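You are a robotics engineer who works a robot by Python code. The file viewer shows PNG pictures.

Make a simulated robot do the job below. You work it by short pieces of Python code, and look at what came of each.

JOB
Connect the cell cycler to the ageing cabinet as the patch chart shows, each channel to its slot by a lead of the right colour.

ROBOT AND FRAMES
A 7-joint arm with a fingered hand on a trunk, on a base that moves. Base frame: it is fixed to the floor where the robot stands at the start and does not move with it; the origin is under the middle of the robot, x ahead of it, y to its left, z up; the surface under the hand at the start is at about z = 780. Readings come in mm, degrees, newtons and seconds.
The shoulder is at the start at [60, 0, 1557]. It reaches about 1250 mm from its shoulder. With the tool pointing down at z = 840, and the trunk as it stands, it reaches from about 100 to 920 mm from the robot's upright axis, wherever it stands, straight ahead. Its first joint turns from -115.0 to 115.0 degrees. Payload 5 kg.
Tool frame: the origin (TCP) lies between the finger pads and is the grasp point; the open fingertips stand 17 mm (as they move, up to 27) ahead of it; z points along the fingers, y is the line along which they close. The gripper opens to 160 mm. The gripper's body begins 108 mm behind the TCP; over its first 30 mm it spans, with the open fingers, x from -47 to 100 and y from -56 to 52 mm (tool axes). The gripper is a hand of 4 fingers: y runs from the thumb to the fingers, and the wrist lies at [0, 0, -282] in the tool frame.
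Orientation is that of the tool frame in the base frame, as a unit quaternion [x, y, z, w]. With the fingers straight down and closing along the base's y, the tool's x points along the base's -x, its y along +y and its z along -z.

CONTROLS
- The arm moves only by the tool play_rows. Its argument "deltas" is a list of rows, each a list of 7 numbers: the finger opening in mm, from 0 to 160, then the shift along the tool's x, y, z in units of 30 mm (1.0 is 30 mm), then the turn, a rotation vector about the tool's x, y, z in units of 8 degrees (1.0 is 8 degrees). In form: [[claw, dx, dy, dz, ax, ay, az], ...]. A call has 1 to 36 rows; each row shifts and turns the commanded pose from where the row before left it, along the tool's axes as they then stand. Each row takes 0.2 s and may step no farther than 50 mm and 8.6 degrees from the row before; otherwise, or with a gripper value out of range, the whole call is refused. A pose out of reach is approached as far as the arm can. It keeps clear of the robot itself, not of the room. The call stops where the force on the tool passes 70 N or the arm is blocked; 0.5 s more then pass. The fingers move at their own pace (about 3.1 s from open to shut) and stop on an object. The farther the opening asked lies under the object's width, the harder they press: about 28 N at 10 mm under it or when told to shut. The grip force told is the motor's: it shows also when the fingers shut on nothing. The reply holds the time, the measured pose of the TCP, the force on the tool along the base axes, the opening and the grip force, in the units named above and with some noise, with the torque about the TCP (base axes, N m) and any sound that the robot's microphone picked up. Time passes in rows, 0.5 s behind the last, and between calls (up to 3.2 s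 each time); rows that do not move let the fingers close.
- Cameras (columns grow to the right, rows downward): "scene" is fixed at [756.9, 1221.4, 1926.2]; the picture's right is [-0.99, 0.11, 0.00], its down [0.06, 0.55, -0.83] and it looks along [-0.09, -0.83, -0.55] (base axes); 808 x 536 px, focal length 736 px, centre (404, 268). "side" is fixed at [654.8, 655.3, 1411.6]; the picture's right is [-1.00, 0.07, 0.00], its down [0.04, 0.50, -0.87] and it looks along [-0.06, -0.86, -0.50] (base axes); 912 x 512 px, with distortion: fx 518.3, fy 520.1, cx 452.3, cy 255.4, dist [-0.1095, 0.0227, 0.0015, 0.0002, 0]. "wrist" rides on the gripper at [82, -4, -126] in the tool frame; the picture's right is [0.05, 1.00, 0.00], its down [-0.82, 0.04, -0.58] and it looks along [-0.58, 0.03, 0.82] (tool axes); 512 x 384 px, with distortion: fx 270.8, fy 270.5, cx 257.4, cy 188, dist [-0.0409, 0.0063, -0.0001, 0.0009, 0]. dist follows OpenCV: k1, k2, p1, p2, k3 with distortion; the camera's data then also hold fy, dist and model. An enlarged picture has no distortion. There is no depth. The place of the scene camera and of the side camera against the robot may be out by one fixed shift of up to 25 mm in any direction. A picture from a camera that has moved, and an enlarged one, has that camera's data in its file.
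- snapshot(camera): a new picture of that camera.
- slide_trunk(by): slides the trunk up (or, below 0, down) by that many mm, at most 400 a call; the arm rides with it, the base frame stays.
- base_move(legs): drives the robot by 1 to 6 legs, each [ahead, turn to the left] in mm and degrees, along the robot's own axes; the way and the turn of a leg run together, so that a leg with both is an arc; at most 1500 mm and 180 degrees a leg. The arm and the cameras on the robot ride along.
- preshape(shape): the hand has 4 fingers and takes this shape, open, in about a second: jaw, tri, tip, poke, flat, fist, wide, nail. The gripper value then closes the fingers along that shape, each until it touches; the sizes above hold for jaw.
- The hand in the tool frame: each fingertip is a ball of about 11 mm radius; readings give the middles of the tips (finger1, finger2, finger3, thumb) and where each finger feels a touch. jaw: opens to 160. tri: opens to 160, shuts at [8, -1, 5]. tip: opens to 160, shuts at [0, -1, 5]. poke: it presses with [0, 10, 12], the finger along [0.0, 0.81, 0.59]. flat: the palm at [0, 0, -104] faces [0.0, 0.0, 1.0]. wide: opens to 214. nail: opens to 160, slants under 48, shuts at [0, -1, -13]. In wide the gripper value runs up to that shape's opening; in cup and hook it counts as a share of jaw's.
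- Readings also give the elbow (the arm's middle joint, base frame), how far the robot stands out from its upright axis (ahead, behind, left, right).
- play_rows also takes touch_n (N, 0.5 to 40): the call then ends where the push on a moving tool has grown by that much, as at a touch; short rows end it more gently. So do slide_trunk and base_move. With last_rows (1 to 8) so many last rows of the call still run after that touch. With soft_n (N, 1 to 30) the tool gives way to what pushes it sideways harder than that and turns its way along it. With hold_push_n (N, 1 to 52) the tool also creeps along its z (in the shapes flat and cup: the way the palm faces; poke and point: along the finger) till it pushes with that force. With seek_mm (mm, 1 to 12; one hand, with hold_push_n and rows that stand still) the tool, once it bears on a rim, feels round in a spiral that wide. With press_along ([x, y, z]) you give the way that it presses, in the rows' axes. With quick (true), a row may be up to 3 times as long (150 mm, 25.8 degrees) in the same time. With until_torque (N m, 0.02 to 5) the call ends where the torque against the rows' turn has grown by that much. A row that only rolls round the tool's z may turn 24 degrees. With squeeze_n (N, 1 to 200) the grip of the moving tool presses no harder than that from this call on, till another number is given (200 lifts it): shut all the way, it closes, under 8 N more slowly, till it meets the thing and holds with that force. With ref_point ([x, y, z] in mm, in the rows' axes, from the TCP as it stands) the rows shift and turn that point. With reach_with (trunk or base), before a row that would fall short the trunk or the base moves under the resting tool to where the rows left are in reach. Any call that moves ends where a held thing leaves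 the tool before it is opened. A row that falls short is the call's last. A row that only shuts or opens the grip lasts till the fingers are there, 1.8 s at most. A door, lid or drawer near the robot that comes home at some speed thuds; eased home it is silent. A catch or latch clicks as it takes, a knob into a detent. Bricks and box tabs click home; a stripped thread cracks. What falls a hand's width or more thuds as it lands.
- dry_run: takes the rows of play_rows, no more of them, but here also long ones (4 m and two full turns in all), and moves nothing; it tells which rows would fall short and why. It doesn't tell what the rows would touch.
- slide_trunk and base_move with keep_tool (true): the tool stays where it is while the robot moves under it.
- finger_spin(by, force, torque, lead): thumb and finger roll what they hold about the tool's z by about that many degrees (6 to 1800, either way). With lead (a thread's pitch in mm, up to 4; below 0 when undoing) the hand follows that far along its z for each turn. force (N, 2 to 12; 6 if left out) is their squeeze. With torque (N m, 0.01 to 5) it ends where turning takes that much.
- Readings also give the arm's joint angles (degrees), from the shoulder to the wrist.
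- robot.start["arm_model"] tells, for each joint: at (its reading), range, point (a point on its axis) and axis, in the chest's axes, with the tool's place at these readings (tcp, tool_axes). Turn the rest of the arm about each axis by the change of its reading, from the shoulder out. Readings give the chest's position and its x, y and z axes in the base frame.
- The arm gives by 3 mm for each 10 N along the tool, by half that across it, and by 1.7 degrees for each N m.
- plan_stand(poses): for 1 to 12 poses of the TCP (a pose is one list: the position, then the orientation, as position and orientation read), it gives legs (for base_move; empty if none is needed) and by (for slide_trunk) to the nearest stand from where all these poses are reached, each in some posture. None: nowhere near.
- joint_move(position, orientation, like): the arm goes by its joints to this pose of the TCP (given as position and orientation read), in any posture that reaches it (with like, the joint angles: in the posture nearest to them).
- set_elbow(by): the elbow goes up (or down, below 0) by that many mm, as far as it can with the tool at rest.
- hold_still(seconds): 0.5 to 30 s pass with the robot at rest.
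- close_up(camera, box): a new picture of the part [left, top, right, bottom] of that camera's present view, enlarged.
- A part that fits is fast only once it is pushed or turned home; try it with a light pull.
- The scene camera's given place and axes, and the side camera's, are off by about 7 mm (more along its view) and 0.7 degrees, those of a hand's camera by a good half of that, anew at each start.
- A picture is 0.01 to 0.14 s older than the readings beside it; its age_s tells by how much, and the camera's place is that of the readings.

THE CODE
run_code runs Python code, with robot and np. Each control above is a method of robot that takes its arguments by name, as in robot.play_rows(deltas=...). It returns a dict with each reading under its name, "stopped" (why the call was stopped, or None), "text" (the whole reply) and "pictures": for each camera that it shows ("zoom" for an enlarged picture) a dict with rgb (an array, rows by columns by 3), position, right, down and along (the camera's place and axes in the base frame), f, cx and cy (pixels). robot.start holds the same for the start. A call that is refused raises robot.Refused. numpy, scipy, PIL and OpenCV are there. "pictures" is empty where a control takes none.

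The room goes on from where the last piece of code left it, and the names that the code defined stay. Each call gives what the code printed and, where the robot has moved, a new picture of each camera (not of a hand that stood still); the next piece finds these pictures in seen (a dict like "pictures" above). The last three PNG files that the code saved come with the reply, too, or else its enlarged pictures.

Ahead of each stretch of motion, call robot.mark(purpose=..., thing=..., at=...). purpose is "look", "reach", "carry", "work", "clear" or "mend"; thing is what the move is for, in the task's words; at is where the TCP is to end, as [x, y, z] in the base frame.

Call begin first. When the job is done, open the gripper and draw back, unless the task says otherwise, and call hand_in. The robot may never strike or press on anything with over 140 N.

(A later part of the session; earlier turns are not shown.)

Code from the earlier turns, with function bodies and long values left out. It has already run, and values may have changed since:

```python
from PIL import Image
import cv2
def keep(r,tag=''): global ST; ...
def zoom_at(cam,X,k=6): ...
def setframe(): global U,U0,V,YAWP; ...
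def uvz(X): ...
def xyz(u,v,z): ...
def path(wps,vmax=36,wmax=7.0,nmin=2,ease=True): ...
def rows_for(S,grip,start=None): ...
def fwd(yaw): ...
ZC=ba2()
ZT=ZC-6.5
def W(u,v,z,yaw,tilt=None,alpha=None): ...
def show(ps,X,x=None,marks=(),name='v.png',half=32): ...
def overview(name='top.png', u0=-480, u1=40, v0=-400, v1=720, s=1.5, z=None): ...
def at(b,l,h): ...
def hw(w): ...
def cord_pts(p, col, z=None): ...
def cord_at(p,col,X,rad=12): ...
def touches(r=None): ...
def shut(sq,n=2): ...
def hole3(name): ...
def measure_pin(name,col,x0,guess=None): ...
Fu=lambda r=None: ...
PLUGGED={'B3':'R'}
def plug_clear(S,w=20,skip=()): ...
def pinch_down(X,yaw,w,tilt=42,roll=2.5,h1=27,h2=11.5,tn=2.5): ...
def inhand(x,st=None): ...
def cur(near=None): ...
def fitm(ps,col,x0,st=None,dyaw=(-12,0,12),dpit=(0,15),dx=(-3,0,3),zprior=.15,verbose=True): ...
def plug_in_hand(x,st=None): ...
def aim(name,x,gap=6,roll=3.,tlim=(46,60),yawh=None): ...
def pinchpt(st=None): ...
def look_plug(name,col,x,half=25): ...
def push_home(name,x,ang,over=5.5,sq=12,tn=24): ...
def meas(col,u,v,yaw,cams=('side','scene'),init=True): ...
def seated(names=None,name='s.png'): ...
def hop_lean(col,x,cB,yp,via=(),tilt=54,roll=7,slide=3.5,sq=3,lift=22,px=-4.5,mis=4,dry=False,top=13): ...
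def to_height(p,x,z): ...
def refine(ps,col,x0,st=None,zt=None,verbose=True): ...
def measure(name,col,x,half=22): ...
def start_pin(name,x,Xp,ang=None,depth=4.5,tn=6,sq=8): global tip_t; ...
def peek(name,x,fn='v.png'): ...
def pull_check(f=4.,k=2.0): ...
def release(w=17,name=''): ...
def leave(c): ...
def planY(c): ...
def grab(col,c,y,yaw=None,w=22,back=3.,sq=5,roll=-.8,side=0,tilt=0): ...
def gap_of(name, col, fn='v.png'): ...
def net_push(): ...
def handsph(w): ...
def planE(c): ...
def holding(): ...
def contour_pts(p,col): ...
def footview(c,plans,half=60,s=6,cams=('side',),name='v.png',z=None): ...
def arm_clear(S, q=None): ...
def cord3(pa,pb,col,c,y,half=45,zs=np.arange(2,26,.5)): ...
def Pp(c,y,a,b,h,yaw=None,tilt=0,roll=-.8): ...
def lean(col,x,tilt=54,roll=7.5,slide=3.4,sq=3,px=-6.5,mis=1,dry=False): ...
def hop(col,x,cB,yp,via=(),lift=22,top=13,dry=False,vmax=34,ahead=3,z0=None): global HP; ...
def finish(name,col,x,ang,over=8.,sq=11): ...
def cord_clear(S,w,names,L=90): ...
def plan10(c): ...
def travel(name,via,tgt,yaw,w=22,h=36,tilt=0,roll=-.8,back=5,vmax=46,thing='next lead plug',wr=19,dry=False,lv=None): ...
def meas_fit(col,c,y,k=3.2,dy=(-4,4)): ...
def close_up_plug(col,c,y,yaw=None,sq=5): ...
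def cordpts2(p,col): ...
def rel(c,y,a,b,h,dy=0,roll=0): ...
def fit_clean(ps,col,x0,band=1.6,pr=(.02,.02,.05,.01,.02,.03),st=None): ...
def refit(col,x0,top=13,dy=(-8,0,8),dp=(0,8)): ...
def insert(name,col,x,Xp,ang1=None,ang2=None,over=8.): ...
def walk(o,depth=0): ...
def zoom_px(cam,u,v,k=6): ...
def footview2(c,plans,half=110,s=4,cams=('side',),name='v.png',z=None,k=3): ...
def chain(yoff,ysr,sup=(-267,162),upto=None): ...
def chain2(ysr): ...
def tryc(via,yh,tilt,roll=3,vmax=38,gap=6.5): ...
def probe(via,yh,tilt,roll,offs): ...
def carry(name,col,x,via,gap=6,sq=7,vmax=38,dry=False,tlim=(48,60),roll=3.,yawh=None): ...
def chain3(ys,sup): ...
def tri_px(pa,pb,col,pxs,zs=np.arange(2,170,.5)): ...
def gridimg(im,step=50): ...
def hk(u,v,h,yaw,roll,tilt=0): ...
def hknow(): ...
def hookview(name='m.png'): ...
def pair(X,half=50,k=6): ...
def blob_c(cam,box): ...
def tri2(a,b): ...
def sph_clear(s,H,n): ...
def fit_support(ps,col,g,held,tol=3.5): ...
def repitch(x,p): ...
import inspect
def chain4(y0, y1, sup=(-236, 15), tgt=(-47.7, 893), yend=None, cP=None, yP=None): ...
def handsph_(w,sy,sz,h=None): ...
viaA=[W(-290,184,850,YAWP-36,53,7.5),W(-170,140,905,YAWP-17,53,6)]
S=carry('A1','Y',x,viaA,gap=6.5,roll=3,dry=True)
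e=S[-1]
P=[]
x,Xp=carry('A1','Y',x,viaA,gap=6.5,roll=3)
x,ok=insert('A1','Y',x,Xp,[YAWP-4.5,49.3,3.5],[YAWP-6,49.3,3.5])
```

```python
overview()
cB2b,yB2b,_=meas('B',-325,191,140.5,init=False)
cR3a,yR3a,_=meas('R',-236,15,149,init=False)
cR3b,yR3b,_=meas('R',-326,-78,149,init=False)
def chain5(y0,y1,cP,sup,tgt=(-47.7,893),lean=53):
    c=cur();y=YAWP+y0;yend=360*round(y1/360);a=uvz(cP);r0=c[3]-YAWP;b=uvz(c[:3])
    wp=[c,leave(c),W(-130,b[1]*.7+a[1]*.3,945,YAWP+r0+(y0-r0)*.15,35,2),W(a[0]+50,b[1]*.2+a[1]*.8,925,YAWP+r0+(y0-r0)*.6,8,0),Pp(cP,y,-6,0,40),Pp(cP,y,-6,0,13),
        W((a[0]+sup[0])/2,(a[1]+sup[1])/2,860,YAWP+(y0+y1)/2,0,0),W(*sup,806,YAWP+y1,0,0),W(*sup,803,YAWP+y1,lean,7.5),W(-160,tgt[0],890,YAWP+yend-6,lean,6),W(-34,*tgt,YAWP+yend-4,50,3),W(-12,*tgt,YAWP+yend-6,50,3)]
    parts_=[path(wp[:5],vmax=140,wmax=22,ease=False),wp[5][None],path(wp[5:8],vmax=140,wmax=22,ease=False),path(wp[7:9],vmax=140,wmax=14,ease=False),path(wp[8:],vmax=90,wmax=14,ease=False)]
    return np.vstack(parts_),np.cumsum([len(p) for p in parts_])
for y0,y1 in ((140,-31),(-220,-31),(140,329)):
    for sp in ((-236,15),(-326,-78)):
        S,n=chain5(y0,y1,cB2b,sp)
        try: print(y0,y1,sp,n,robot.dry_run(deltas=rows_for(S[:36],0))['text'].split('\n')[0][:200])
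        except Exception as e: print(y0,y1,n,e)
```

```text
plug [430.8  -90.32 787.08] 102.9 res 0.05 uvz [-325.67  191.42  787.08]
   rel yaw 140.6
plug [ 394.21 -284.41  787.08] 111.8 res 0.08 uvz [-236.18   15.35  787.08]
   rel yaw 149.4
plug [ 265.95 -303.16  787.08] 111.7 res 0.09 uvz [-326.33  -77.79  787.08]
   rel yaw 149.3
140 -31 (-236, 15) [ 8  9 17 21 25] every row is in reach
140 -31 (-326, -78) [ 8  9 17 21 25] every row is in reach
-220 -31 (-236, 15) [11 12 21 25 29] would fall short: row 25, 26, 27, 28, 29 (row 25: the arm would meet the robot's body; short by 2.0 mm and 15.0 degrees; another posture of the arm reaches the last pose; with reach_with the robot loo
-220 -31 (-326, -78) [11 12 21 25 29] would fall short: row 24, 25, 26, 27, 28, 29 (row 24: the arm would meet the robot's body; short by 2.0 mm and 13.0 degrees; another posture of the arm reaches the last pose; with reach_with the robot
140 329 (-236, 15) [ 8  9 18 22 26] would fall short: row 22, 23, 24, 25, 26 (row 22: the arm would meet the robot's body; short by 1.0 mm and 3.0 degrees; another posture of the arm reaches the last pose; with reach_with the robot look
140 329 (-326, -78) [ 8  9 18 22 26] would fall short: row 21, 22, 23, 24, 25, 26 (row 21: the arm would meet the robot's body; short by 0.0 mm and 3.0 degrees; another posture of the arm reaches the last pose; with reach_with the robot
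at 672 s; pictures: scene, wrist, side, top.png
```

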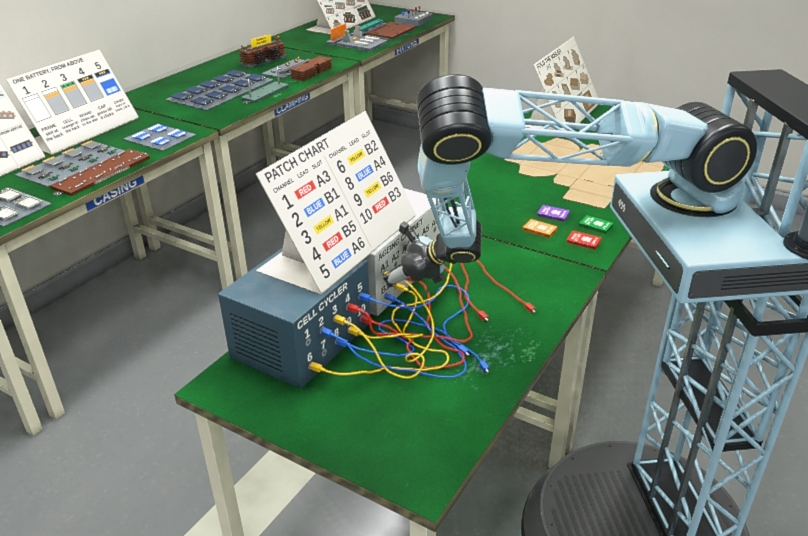

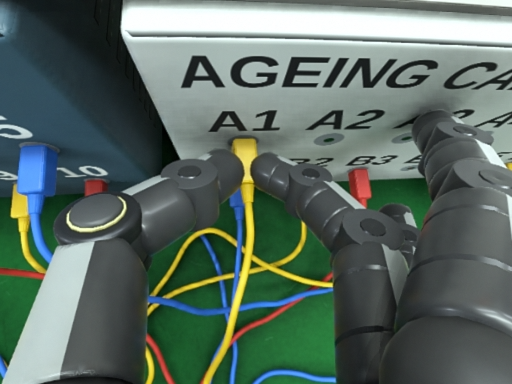

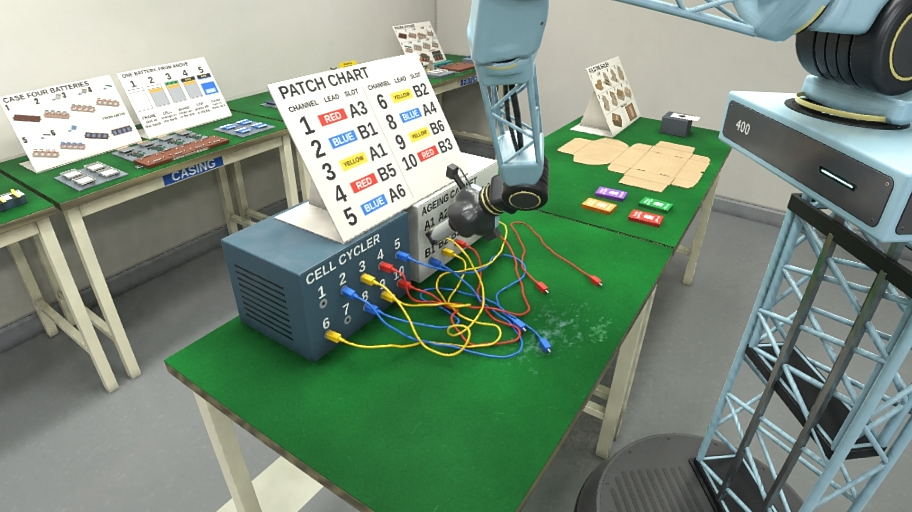

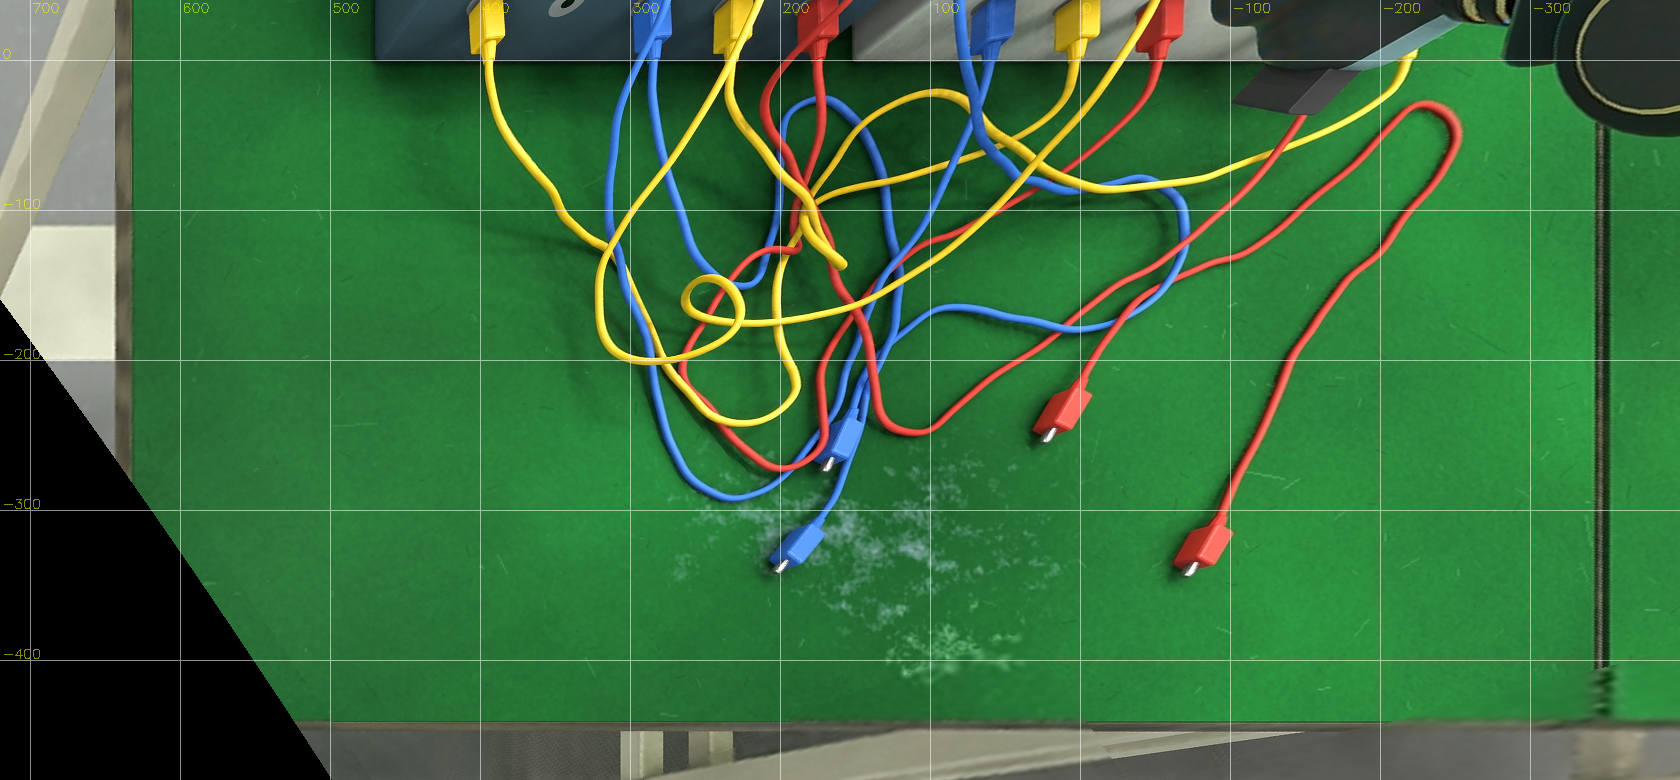

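```python
X=xyz(-200,132,ZT+4)
ps=[zoom_at('side',X,6),zoom_at('scene',X,6)]
show(ps,X,None,half=62,name='t.png')
im=np.array(Image.open('t.png'))[:,:1200];Image.fromarray(cv2.resize(im,None,fx=1.5,fy=1.5,interpolation=cv2.INTER_CUBIC)).save('t.png')
```

```text
at 672 s; pictures: t.png
```

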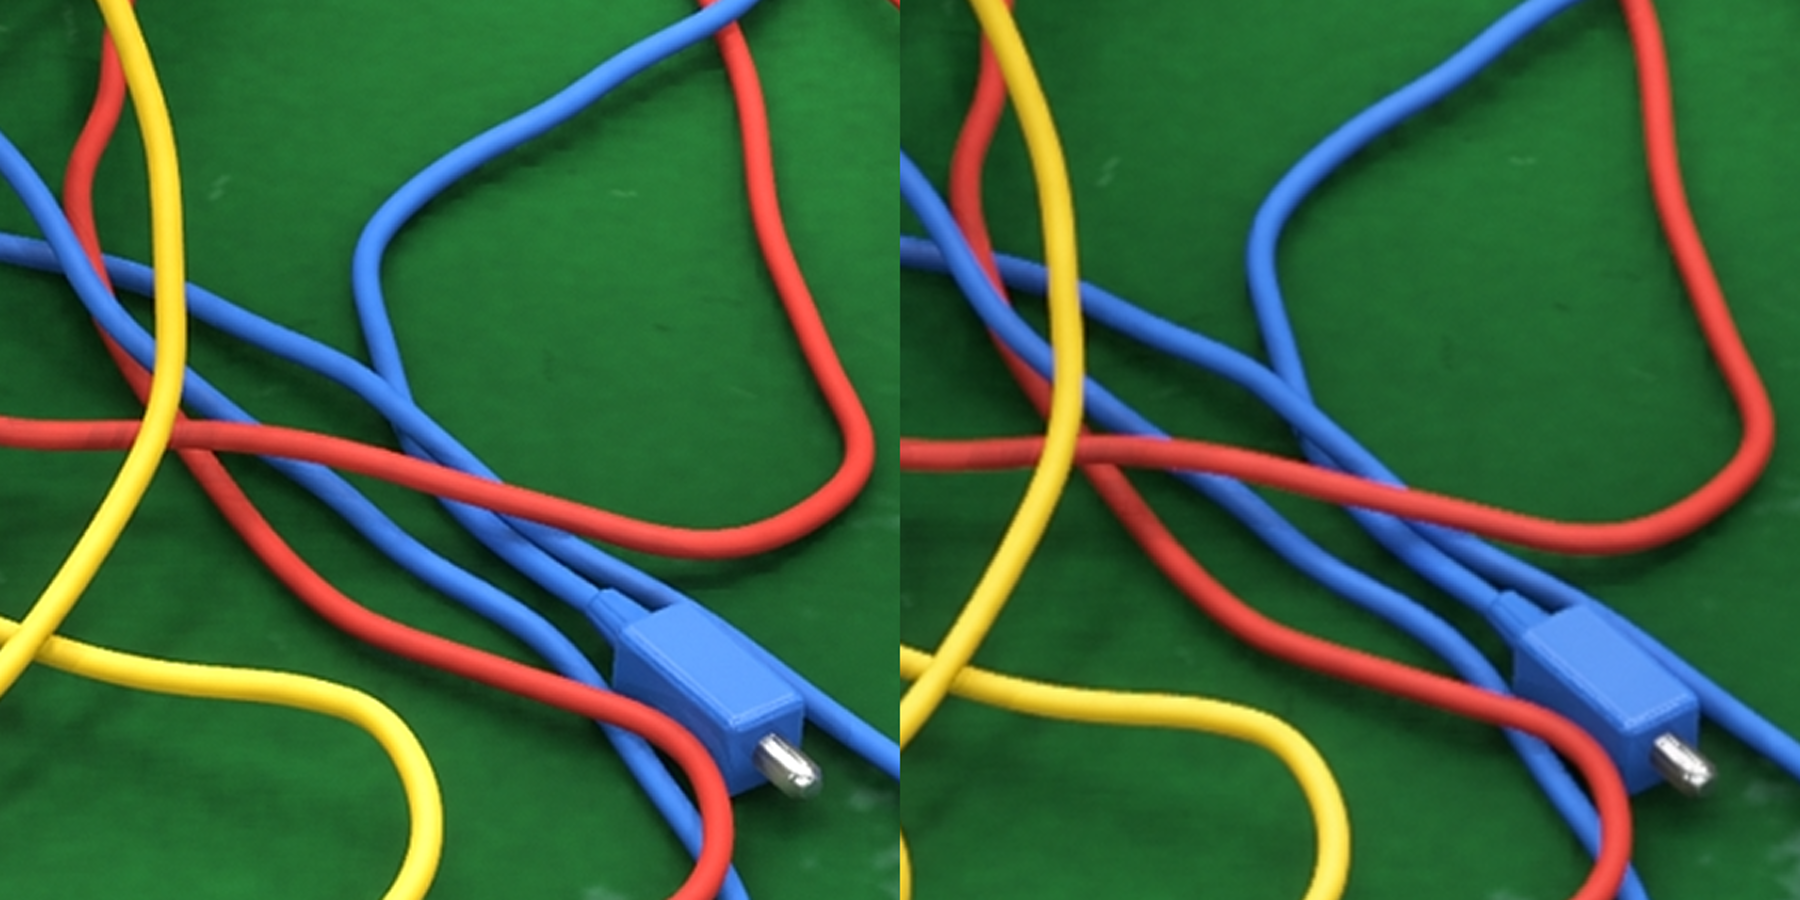

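```python
viaB=[W(-125,120,945,YAWP+8,36,3),W(-245,160,925,YAWP+72,10,0),W(-315,186,872,YAWP+128,1,-.8)]
S=travel('A1',viaB,cB2b,yB2b,w=22,back=6,h=36,wr=19,dry=True)
footview2(cB2b+U*40,[(Pp(cB2b,yB2b,-6,0,12),22)],half=140,s=3.2,k=3,cams=('side','scene'))
```

```text
24 [10.11 38.21 23.39] plugged [ 32.  61.  84. 100. 113. 122. 112. 102.  93.  87.  86.  90. 100. 103. 109. 119. 126. 129. 137. 148. 161. 169. 172.]
every row is in reach
fingertips at the last pose, as now bent (base frame): [[514.0, -45.0, 818.0], [440.0, -93.0, 817.0], [528.0, -104.0, 818.0], [416.0, -99.0, 821.0]]
at 672 s; pictures: scene, wrist, side, v.png
```

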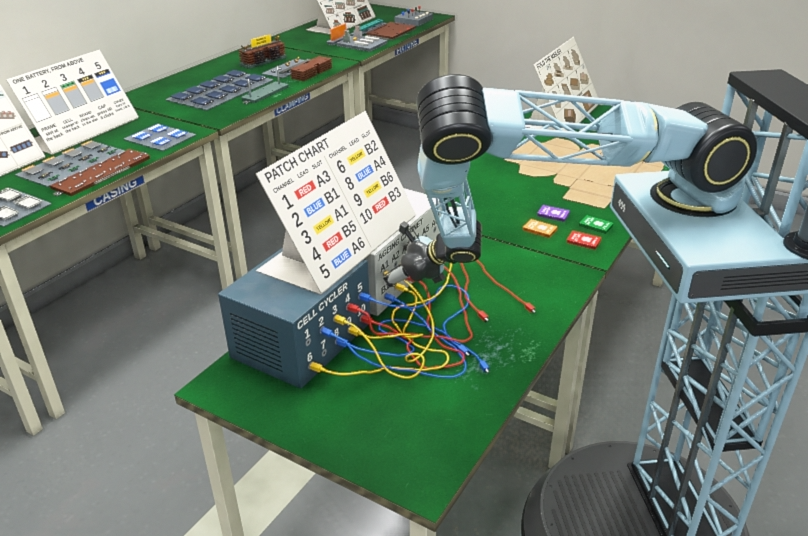

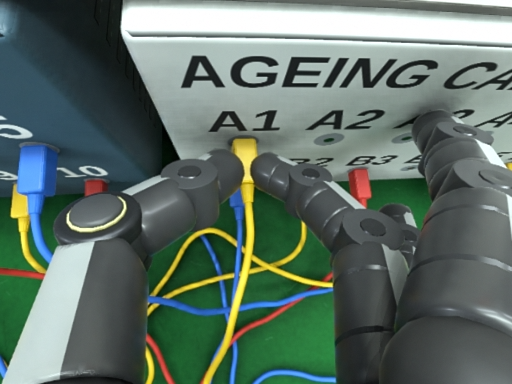

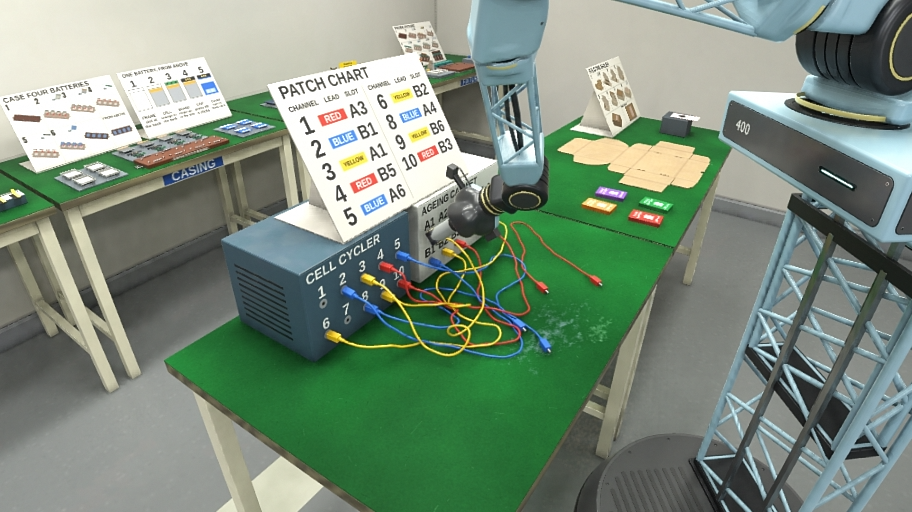

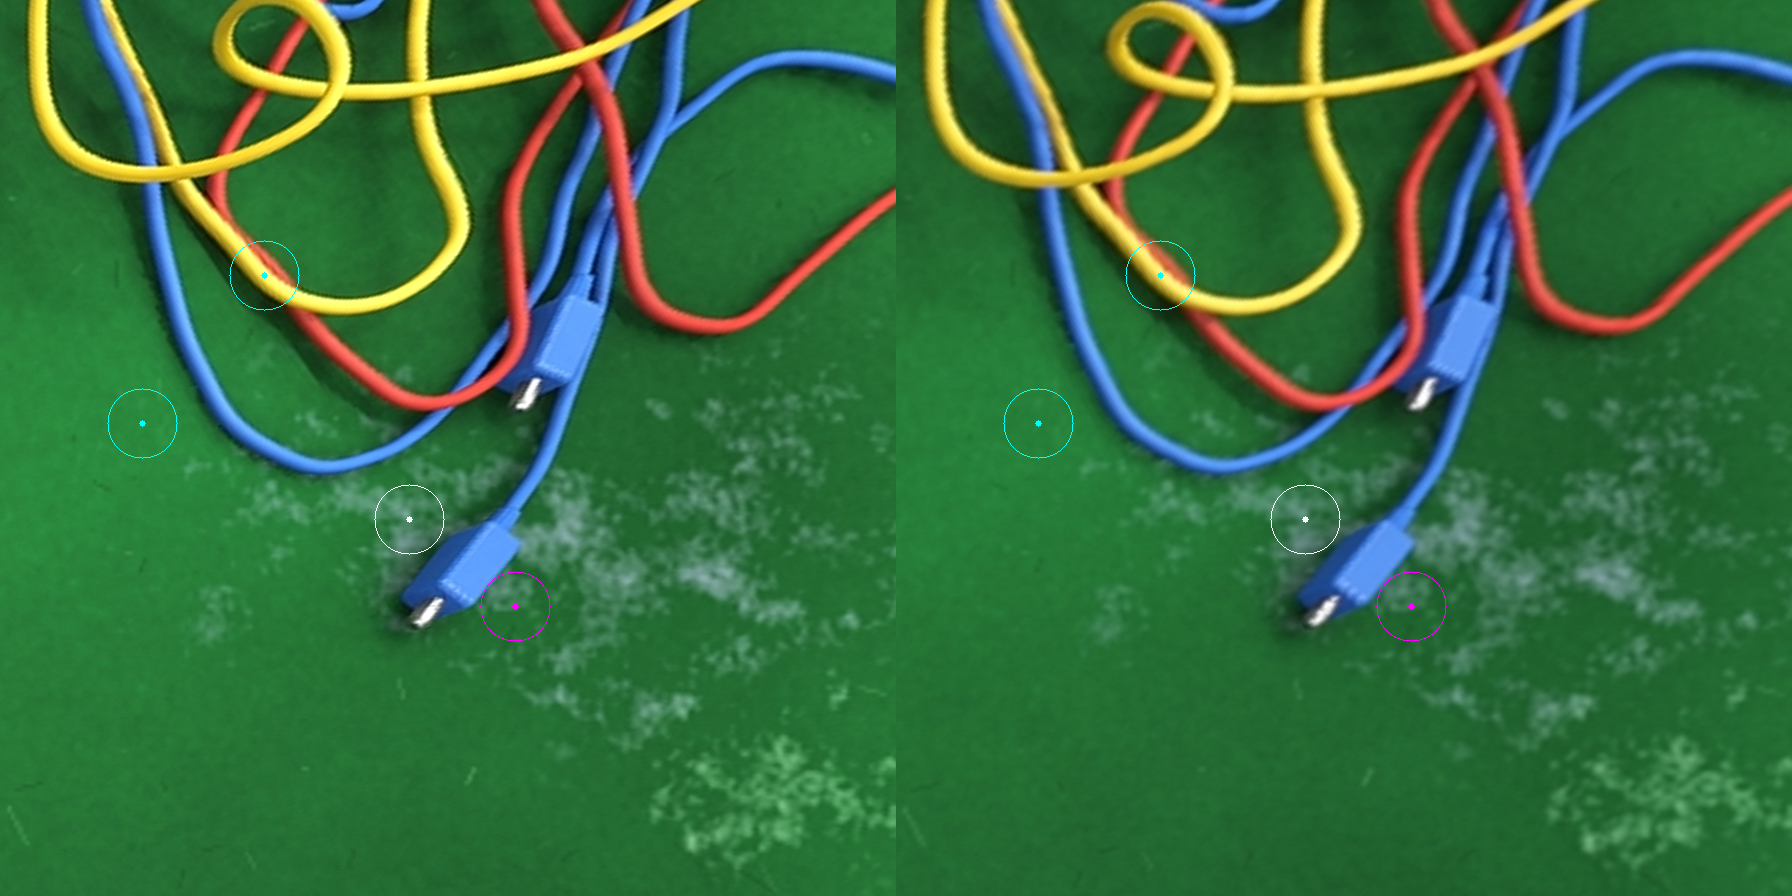

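```python
r=travel('A1',viaB,cB2b,yB2b,w=22,back=6,h=36,wr=19,thing='blue lead plug for A4')
if r is not None:
    xx,p=meas_fit('B',cB2b,yB2b);print(uvz(xx[:3]),xx[3]-YAWP);show([p,zoom_at('side',cB2b),zoom_at('scene',cB2b)],xx[:3],xx,half=50)
    seated(['A1','3'])
```

```text
24 [10.11 38.21 23.39] plugged [ 32.  61.  84. 100. 113. 122. 112. 102.  93.  87.  86.  90. 100. 103. 109. 119. 126. 129. 137. 148. 161. 169. 172.]
t 673.9 stopped: None | pinch [ 622.52 -344.37  893.92  -43.61   49.4     3.37] uvz [-18.74 107.22 893.92] | F [-0.6, -0.8, 0.0] T [-0.03, 0.01, -0.01] | w 18.8 0.0 | q [-10.0, 73.9, -34.3, 123.3, 8.3, -46.6, 133.6]
    fingertips: [[30.3, 119.9, -10.6], [0.1, 20.1, 6.2], [-29.5, 124.3, -14.2], [-0.1, -21.8, 4.1]]
    joints allow a turn about the tool's z of: [170.0, -110.0]
t 679.3 stopped: None | pinch [433.13 -96.02 815.8  103.23  -0.07  -0.82] uvz [-320.35  188.32  815.8 ] | F [0.4, -0.8, 0.6] T [-0.02, 0.0, 0.02] | w 21.5 0.0 | q [-25.5, 74.8, -37.1, 132.5, -61.6, -41.4, 54.8]
    fingertips: [[29.8, 122.4, -11.9], [-0.4, 21.4, 5.4], [-29.5, 124.4, -15.0], [-0.6, -23.7, 4.5]]
    joints allow a turn about the tool's z of: [300.0, -160.0]
refined [-324.3   191.39  787.08] above flat 0.0 yaw,pitch,roll [140.2   5.    1. ] pin score 1.0
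[-324.3   191.39  787.08] 140.17812937567123
fit6 [-12.51 108.03 890.05] above flat 103.0 yaw,pitch,roll [1.71 1.51 5.39] [304, 266] 0.06
    A1 centre - hole [-12.5  -0.5  -0.4]
fit6 [-12.64 323.66 889.84] above flat 102.8 yaw,pitch,roll [ 0.04  1.98 -5.17] [356, 295] 0.051
    3 centre - hole [-12.6  -0.3  -0.6]
at 679 s; pictures: scene, wrist, side, v.png, s.png
```

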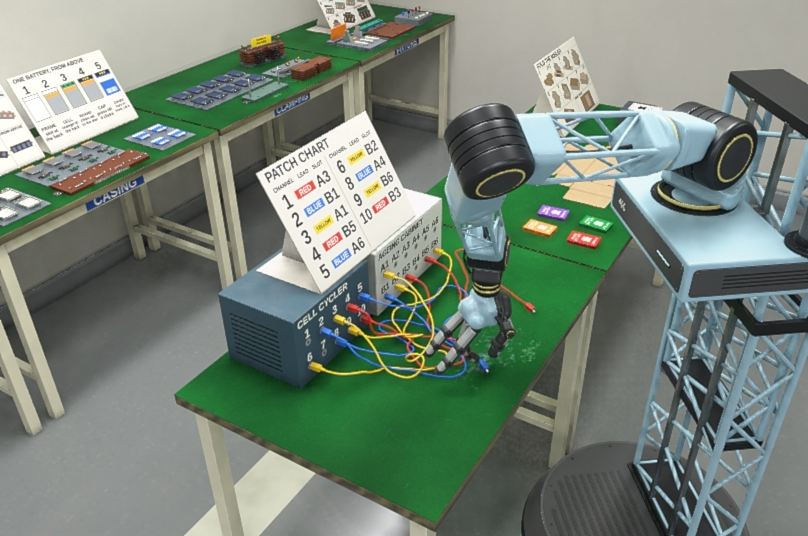

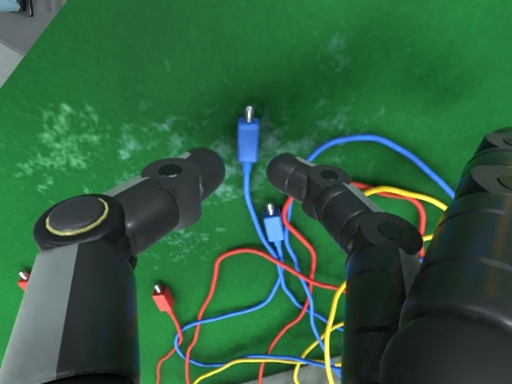

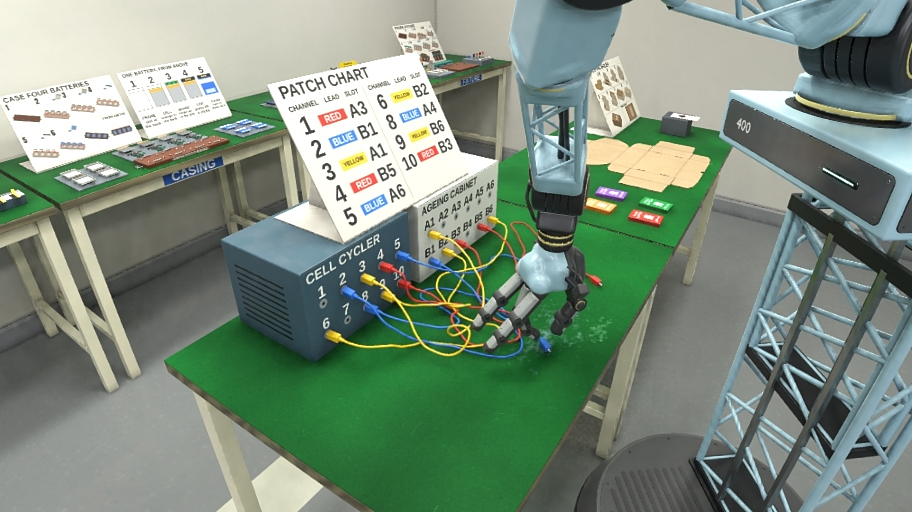

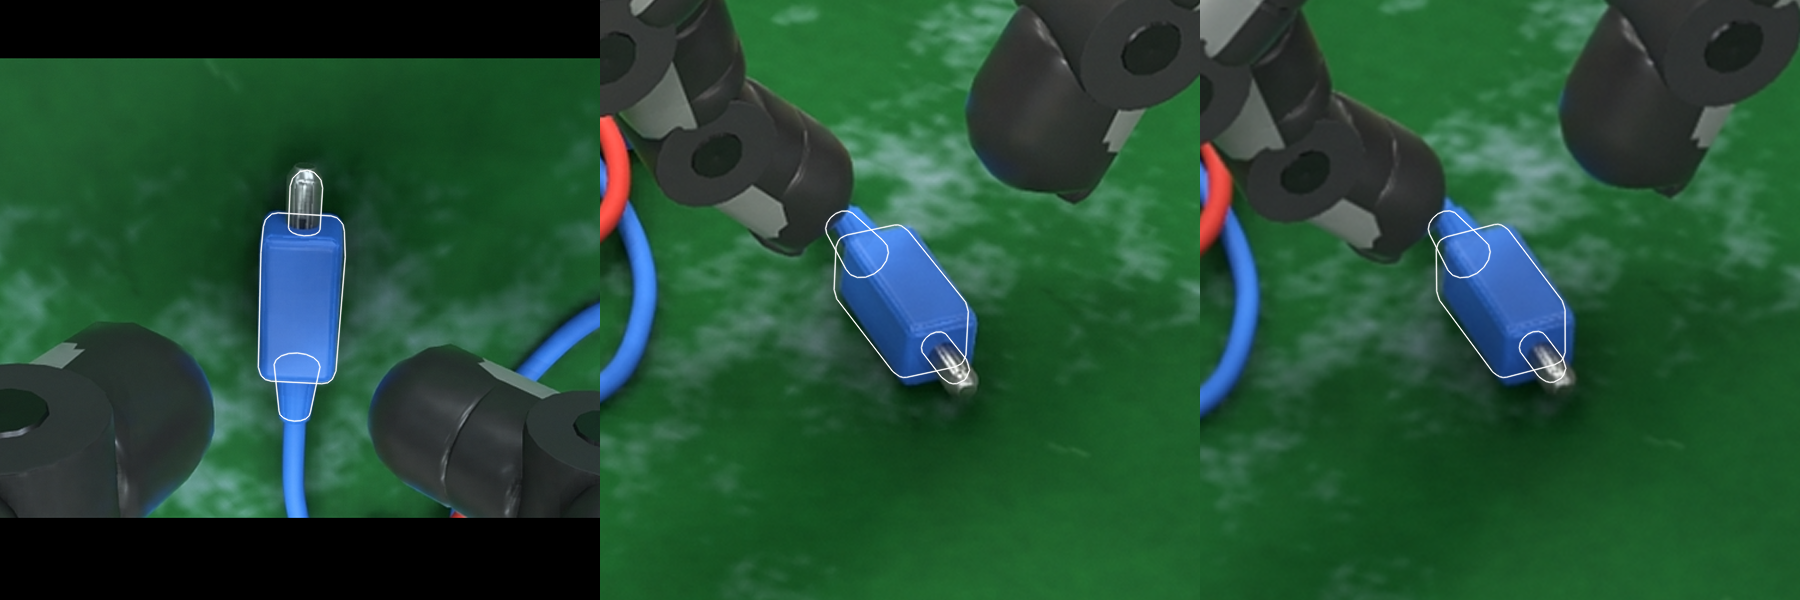

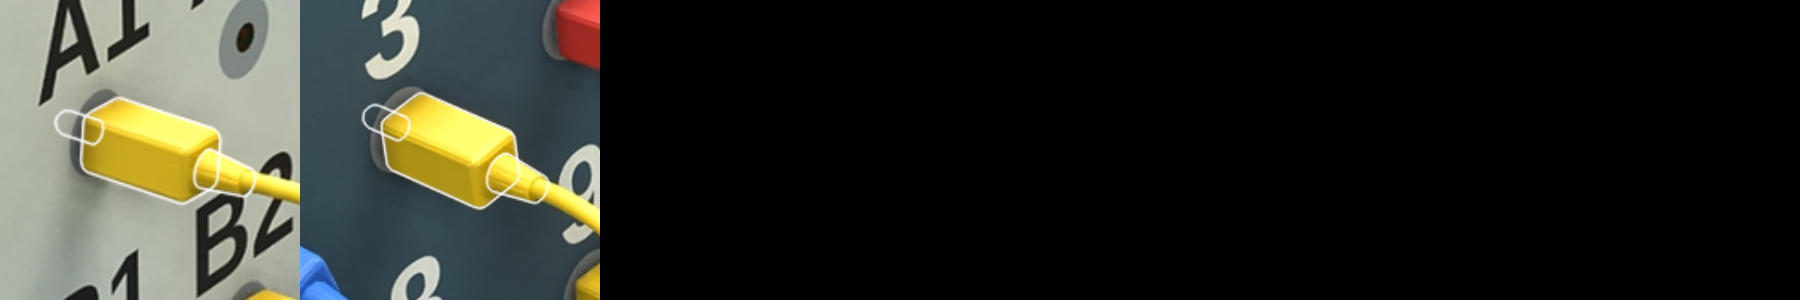

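```python
y=(xx[3]+yB2b)/2;cc=np.r_[(xx[:2]+cB2b[:2])/2,ZC]
pinch_down(cc-fwd(y)*5.5,y,22,0,-.8,h1=27,h2=9,tn=2.5)
xA=close_up_plug('B',cc,y);xA[4:]=0
```

```text
t 681.4 stopped: stopped in row 7: the force on the tool changed by as much as was asked; the commanded pose now lies on the row's line, as far along as the tool got | pinch [432.03 -96.22 793.8  102.66  -0.07  -0.82] uvz [-321.1   187.49  793.8 ] | F [0.2, -0.2, 1.3] T [0.02, -0.03, 0.02] | w 22.4 0.1 | q [-24.8, 77.1, -35.6, 130.8, -59.4, -41.3, 54.3]
    fingertips: [[29.8, 122.4, -11.9], [-0.4, 21.4, 5.4], [-29.5, 124.4, -15.0], [-0.6, -23.7, 4.5]]
    touch: [-, [0.8, 20.0, 18.0], -, -]
    joints allow a turn about the tool's z of: [300.0, -140.0]
   tip heights [28.52 12.71 31.67 14.26]
t 683.1 stopped: None | pinch [432.33 -96.02 793.7  102.66  -0.07  -0.82] uvz [-320.98  187.84  793.7 ] | F [0.5, 0.1, 2.1] T [0.01, 0.04, 0.01] | w 8.8 4.9 | q [-24.8, 77.0, -35.6, 130.8, -59.5, -41.2, 54.4]
    mean force: [0.13, -0.13, 2.02]
    fingertips: [[30.1, 106.2, 0.0], [-0.2, 15.7, 6.0], [-30.3, 108.3, -2.4], [-0.6, -15.6, 3.6]]
    touch: [-, [0.3, 8.0, 8.1], -, [-0.5, -8.1, 8.3]]
    joints allow a turn about the tool's z of: [300.0, -140.0]
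   tip heights [16.76 12.09 19.2  14.94]
holding True
refined [-324.58  191.17  787.08] above flat 0.0 yaw,pitch,roll [140.5   1.1   1.7] pin score 1.0
finger, thumb in plug frame [ -5.04 -15.23   6.15] [-5.27 16.11  8.07] mid [-5.15  0.44  7.11]
mismatch 0.2
at 683 s; pictures: scene, wrist, side, v.png
```

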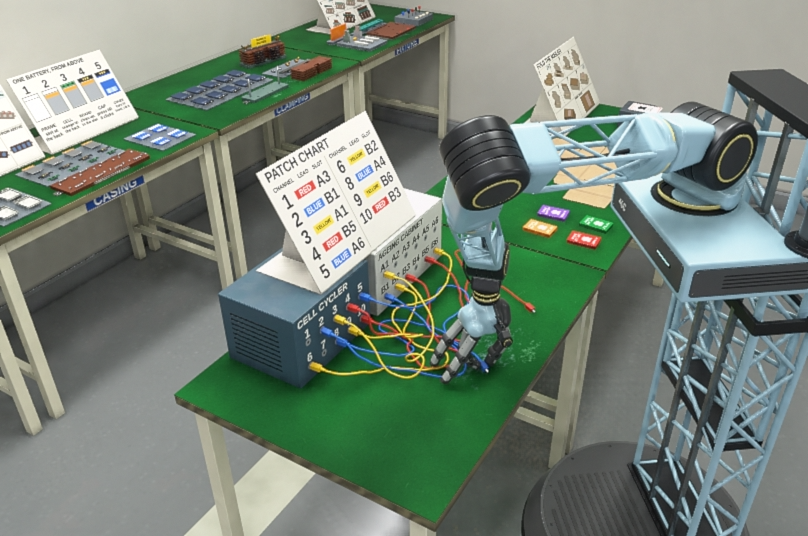

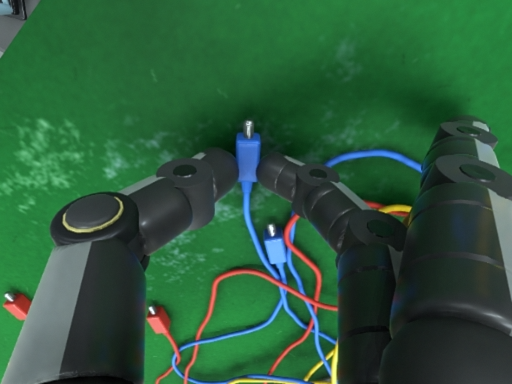

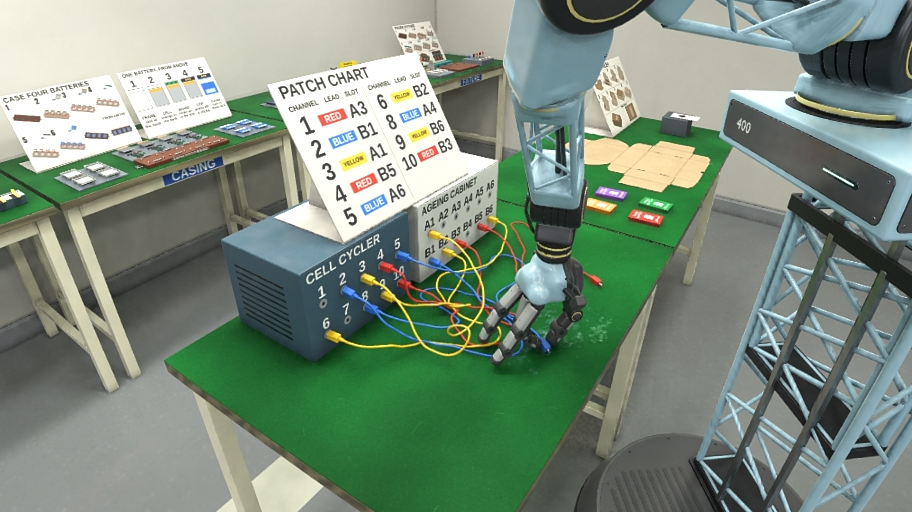

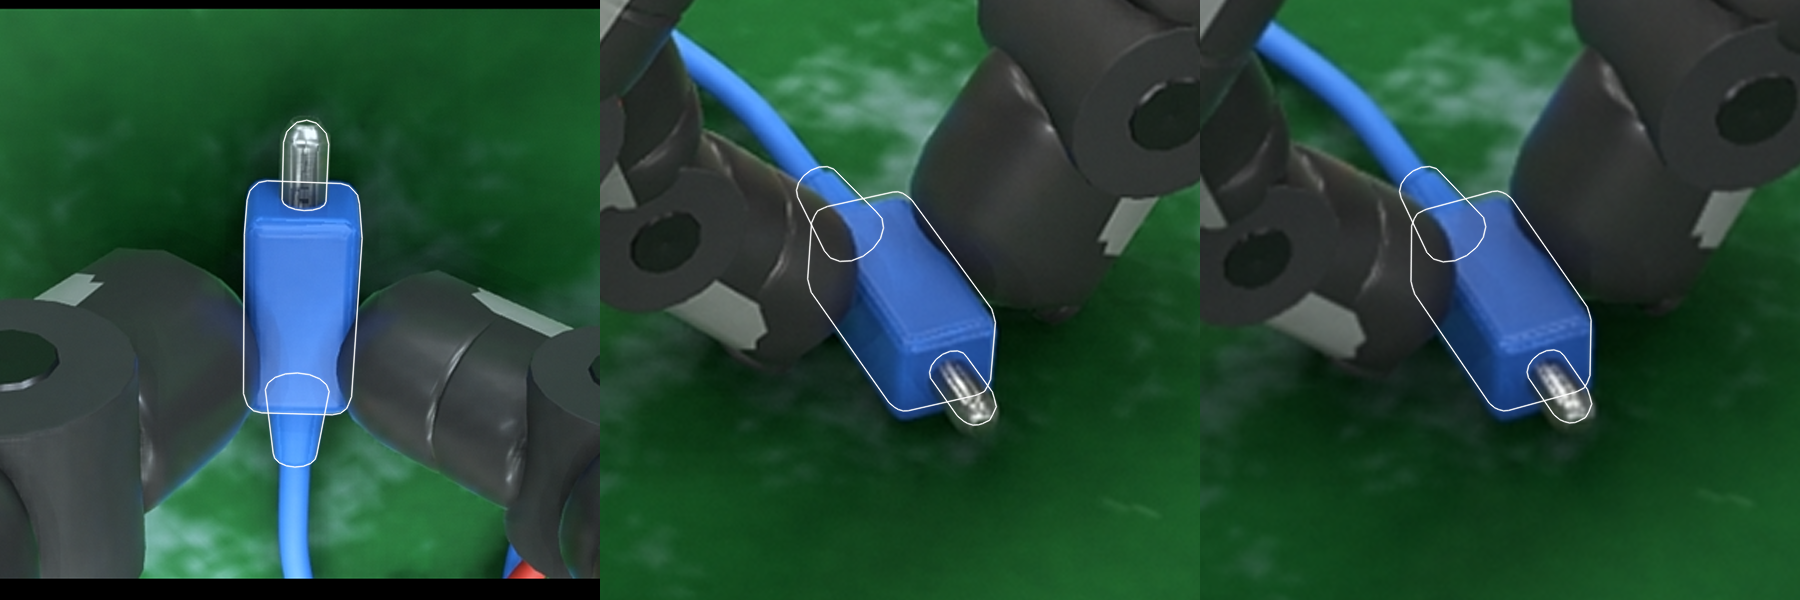

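```python
viaH=[W(-324,180,828,YAWP+133,0,0),W(-319,128,852,YAWP+76,0,0),W(-290,64,850,YAWP+14,0,0),W(-252,24,828,YAWP-24,0,0)]
sup=cR3a+U*.7
S=hop('B',xA,sup,yR3a-180,via=viaH,ahead=3.5,vmax=26,dry=True)
x=hop('B',xA,sup,yR3a-180,via=viaH,ahead=3.5,vmax=26)
```

```text
rows 26 clear [139.74 153.27   9.13] plugged 160.0
every row is in reach
fingertips at the last pose, as now bent (base frame): [[307.0, -351.0, 811.0], [379.0, -289.0, 805.0], [283.0, -296.0, 814.0], [409.0, -278.0, 807.0]]
rows 26 clear [139.74 153.27   9.13] plugged 160.0
t 688.6 stopped: None | pinch [ 394.28 -283.19  806.9   -68.24   -0.19    0.13] uvz [-236.87   16.36  806.9 ] | F [-0.1, 0.1, 2.5] T [-0.02, 0.0, -0.02] | w 8.4 5.2 | q [35.2, 62.6, -5.0, 125.9, -29.2, -9.3, 149.5]
    fingertips: [[30.1, 106.2, 0.0], [-0.2, 15.7, 6.0], [-30.0, 99.8, 1.2], [-0.6, -15.6, 3.6]]
    touch: [-, [-0.6, 6.9, 5.1], -, [-0.1, -5.8, 4.8]]
    joints allow a turn about the tool's z of: [160.0, -360.0]
   tip heights [31.66 25.55 30.64 27.89]
refined [-232.43   13.45  800.28] above flat 13.2 yaw,pitch,roll [-29.6  -3.4   0.6] pin score 1.0
finger, thumb in plug frame [ -6.11 -15.3    5.67] [-6.09 16.03  7.67] mid [-6.1   0.37  6.67]
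off the support (along, left) [0.1 0.4] z err -0.1
at 689 s; pictures: scene, wrist, side, v.png
```

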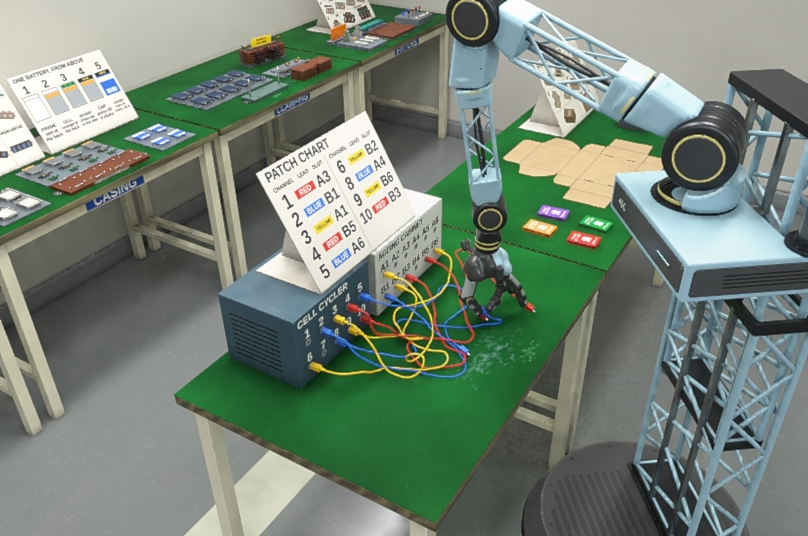

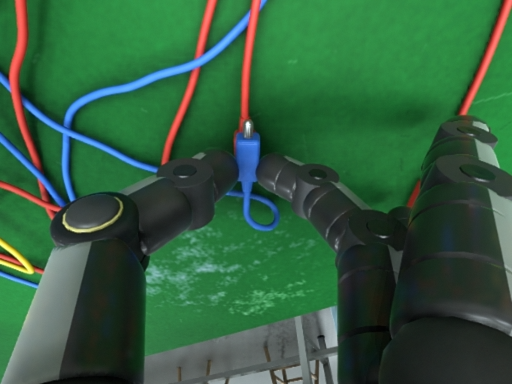

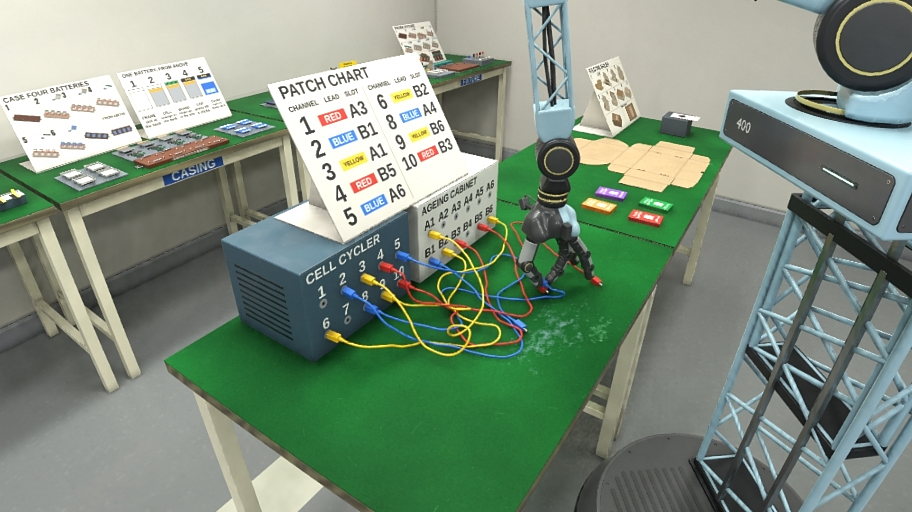

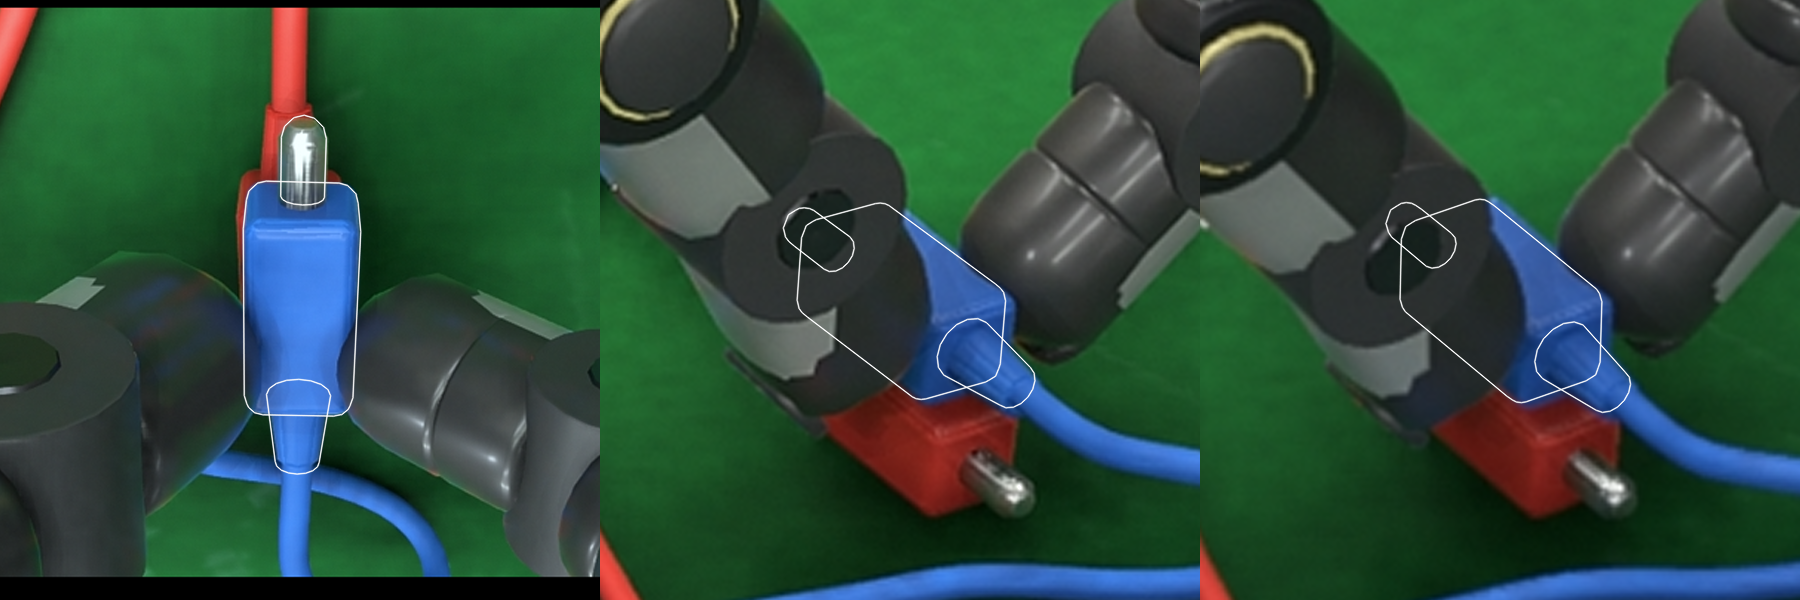

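```python
x[4]=0;HP['z']=cur()[2]
SL=lean('B',x,tilt=53,px=-6.5,mis=1,roll=7.5,slide=3.7,dry=True)
wp=[SL[-1],W(-215,5,850,YAWP-27,53,7.5),W(-130,-32,895,YAWP-12,52,5),W(-35,-47.7,893,YAWP-2,50,3),W(-10,-47.7,893,YAWP-8,50,3)]
t=robot.dry_run(deltas=rows_for(np.vstack([SL,path(wp,vmax=40,wmax=7.5)]),0))['text'];print(t[:200])
if 'every row' in t: x=lean('B',x,tilt=53,px=-6.5,mis=1,roll=7.5,slide=3.7)
```

```text
clear [154.68 167.12   4.33] plugged 166.0
every row is in reach
fingertips at the last pose, as now bent (base frame): [[304.0, -333.0, 843.0], [379.0, -289.0, 804.0], [291.0, -301.0, 793.0], [408.0, -276.0, 801.0]]
every row is in reach
fingertips at the last pose, as now bent (base frame): [[470.0, -557.0, 924.0], [523.0, -485.0, 892.0], [447.0, -528.0, 876.0], [545.0, -461.0, 892.0]]
clear [154.68 167.12   4.33] plugged 166.0
t 691.0 stopped: None | pinch [ 392.11 -282.11  802.08  -68.52   52.67    7.89] uvz [-239.25   15.89  802.08] | F [0.3, 1.4, 3.6] T [0.02, 0.25, -0.16] | w 6.5 2.4 | q [-15.0, 87.7, -18.0, 131.0, 47.5, -51.1, 134.1]
    fingertips: [[29.4, 115.0, -5.8], [-0.6, 13.3, 5.3], [-30.6, 110.1, -4.4], [0.1, -15.8, 4.5]]
    touch: [-, [-0.5, 6.9, 6.1], [-35.9, 118.9, 2.0], [-1.1, -6.0, 4.5]]
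    joints allow a turn about the tool's z of: [120.0, -100.0]
   tip heights [67.04 22.79 18.27 19.83]
holding True
refined [-236.17   13.32  800.28] above flat 13.2 yaw,pitch,roll [-29.9  -3.1  -3.1] pin score 0.99
finger, thumb in plug frame [ -4.63 -12.68   2.15] [-4.18 16.4   0.8 ] mid [-4.4   1.86  1.47]
mismatch 1.0
at 691 s; pictures: scene, wrist, side, v.png
```

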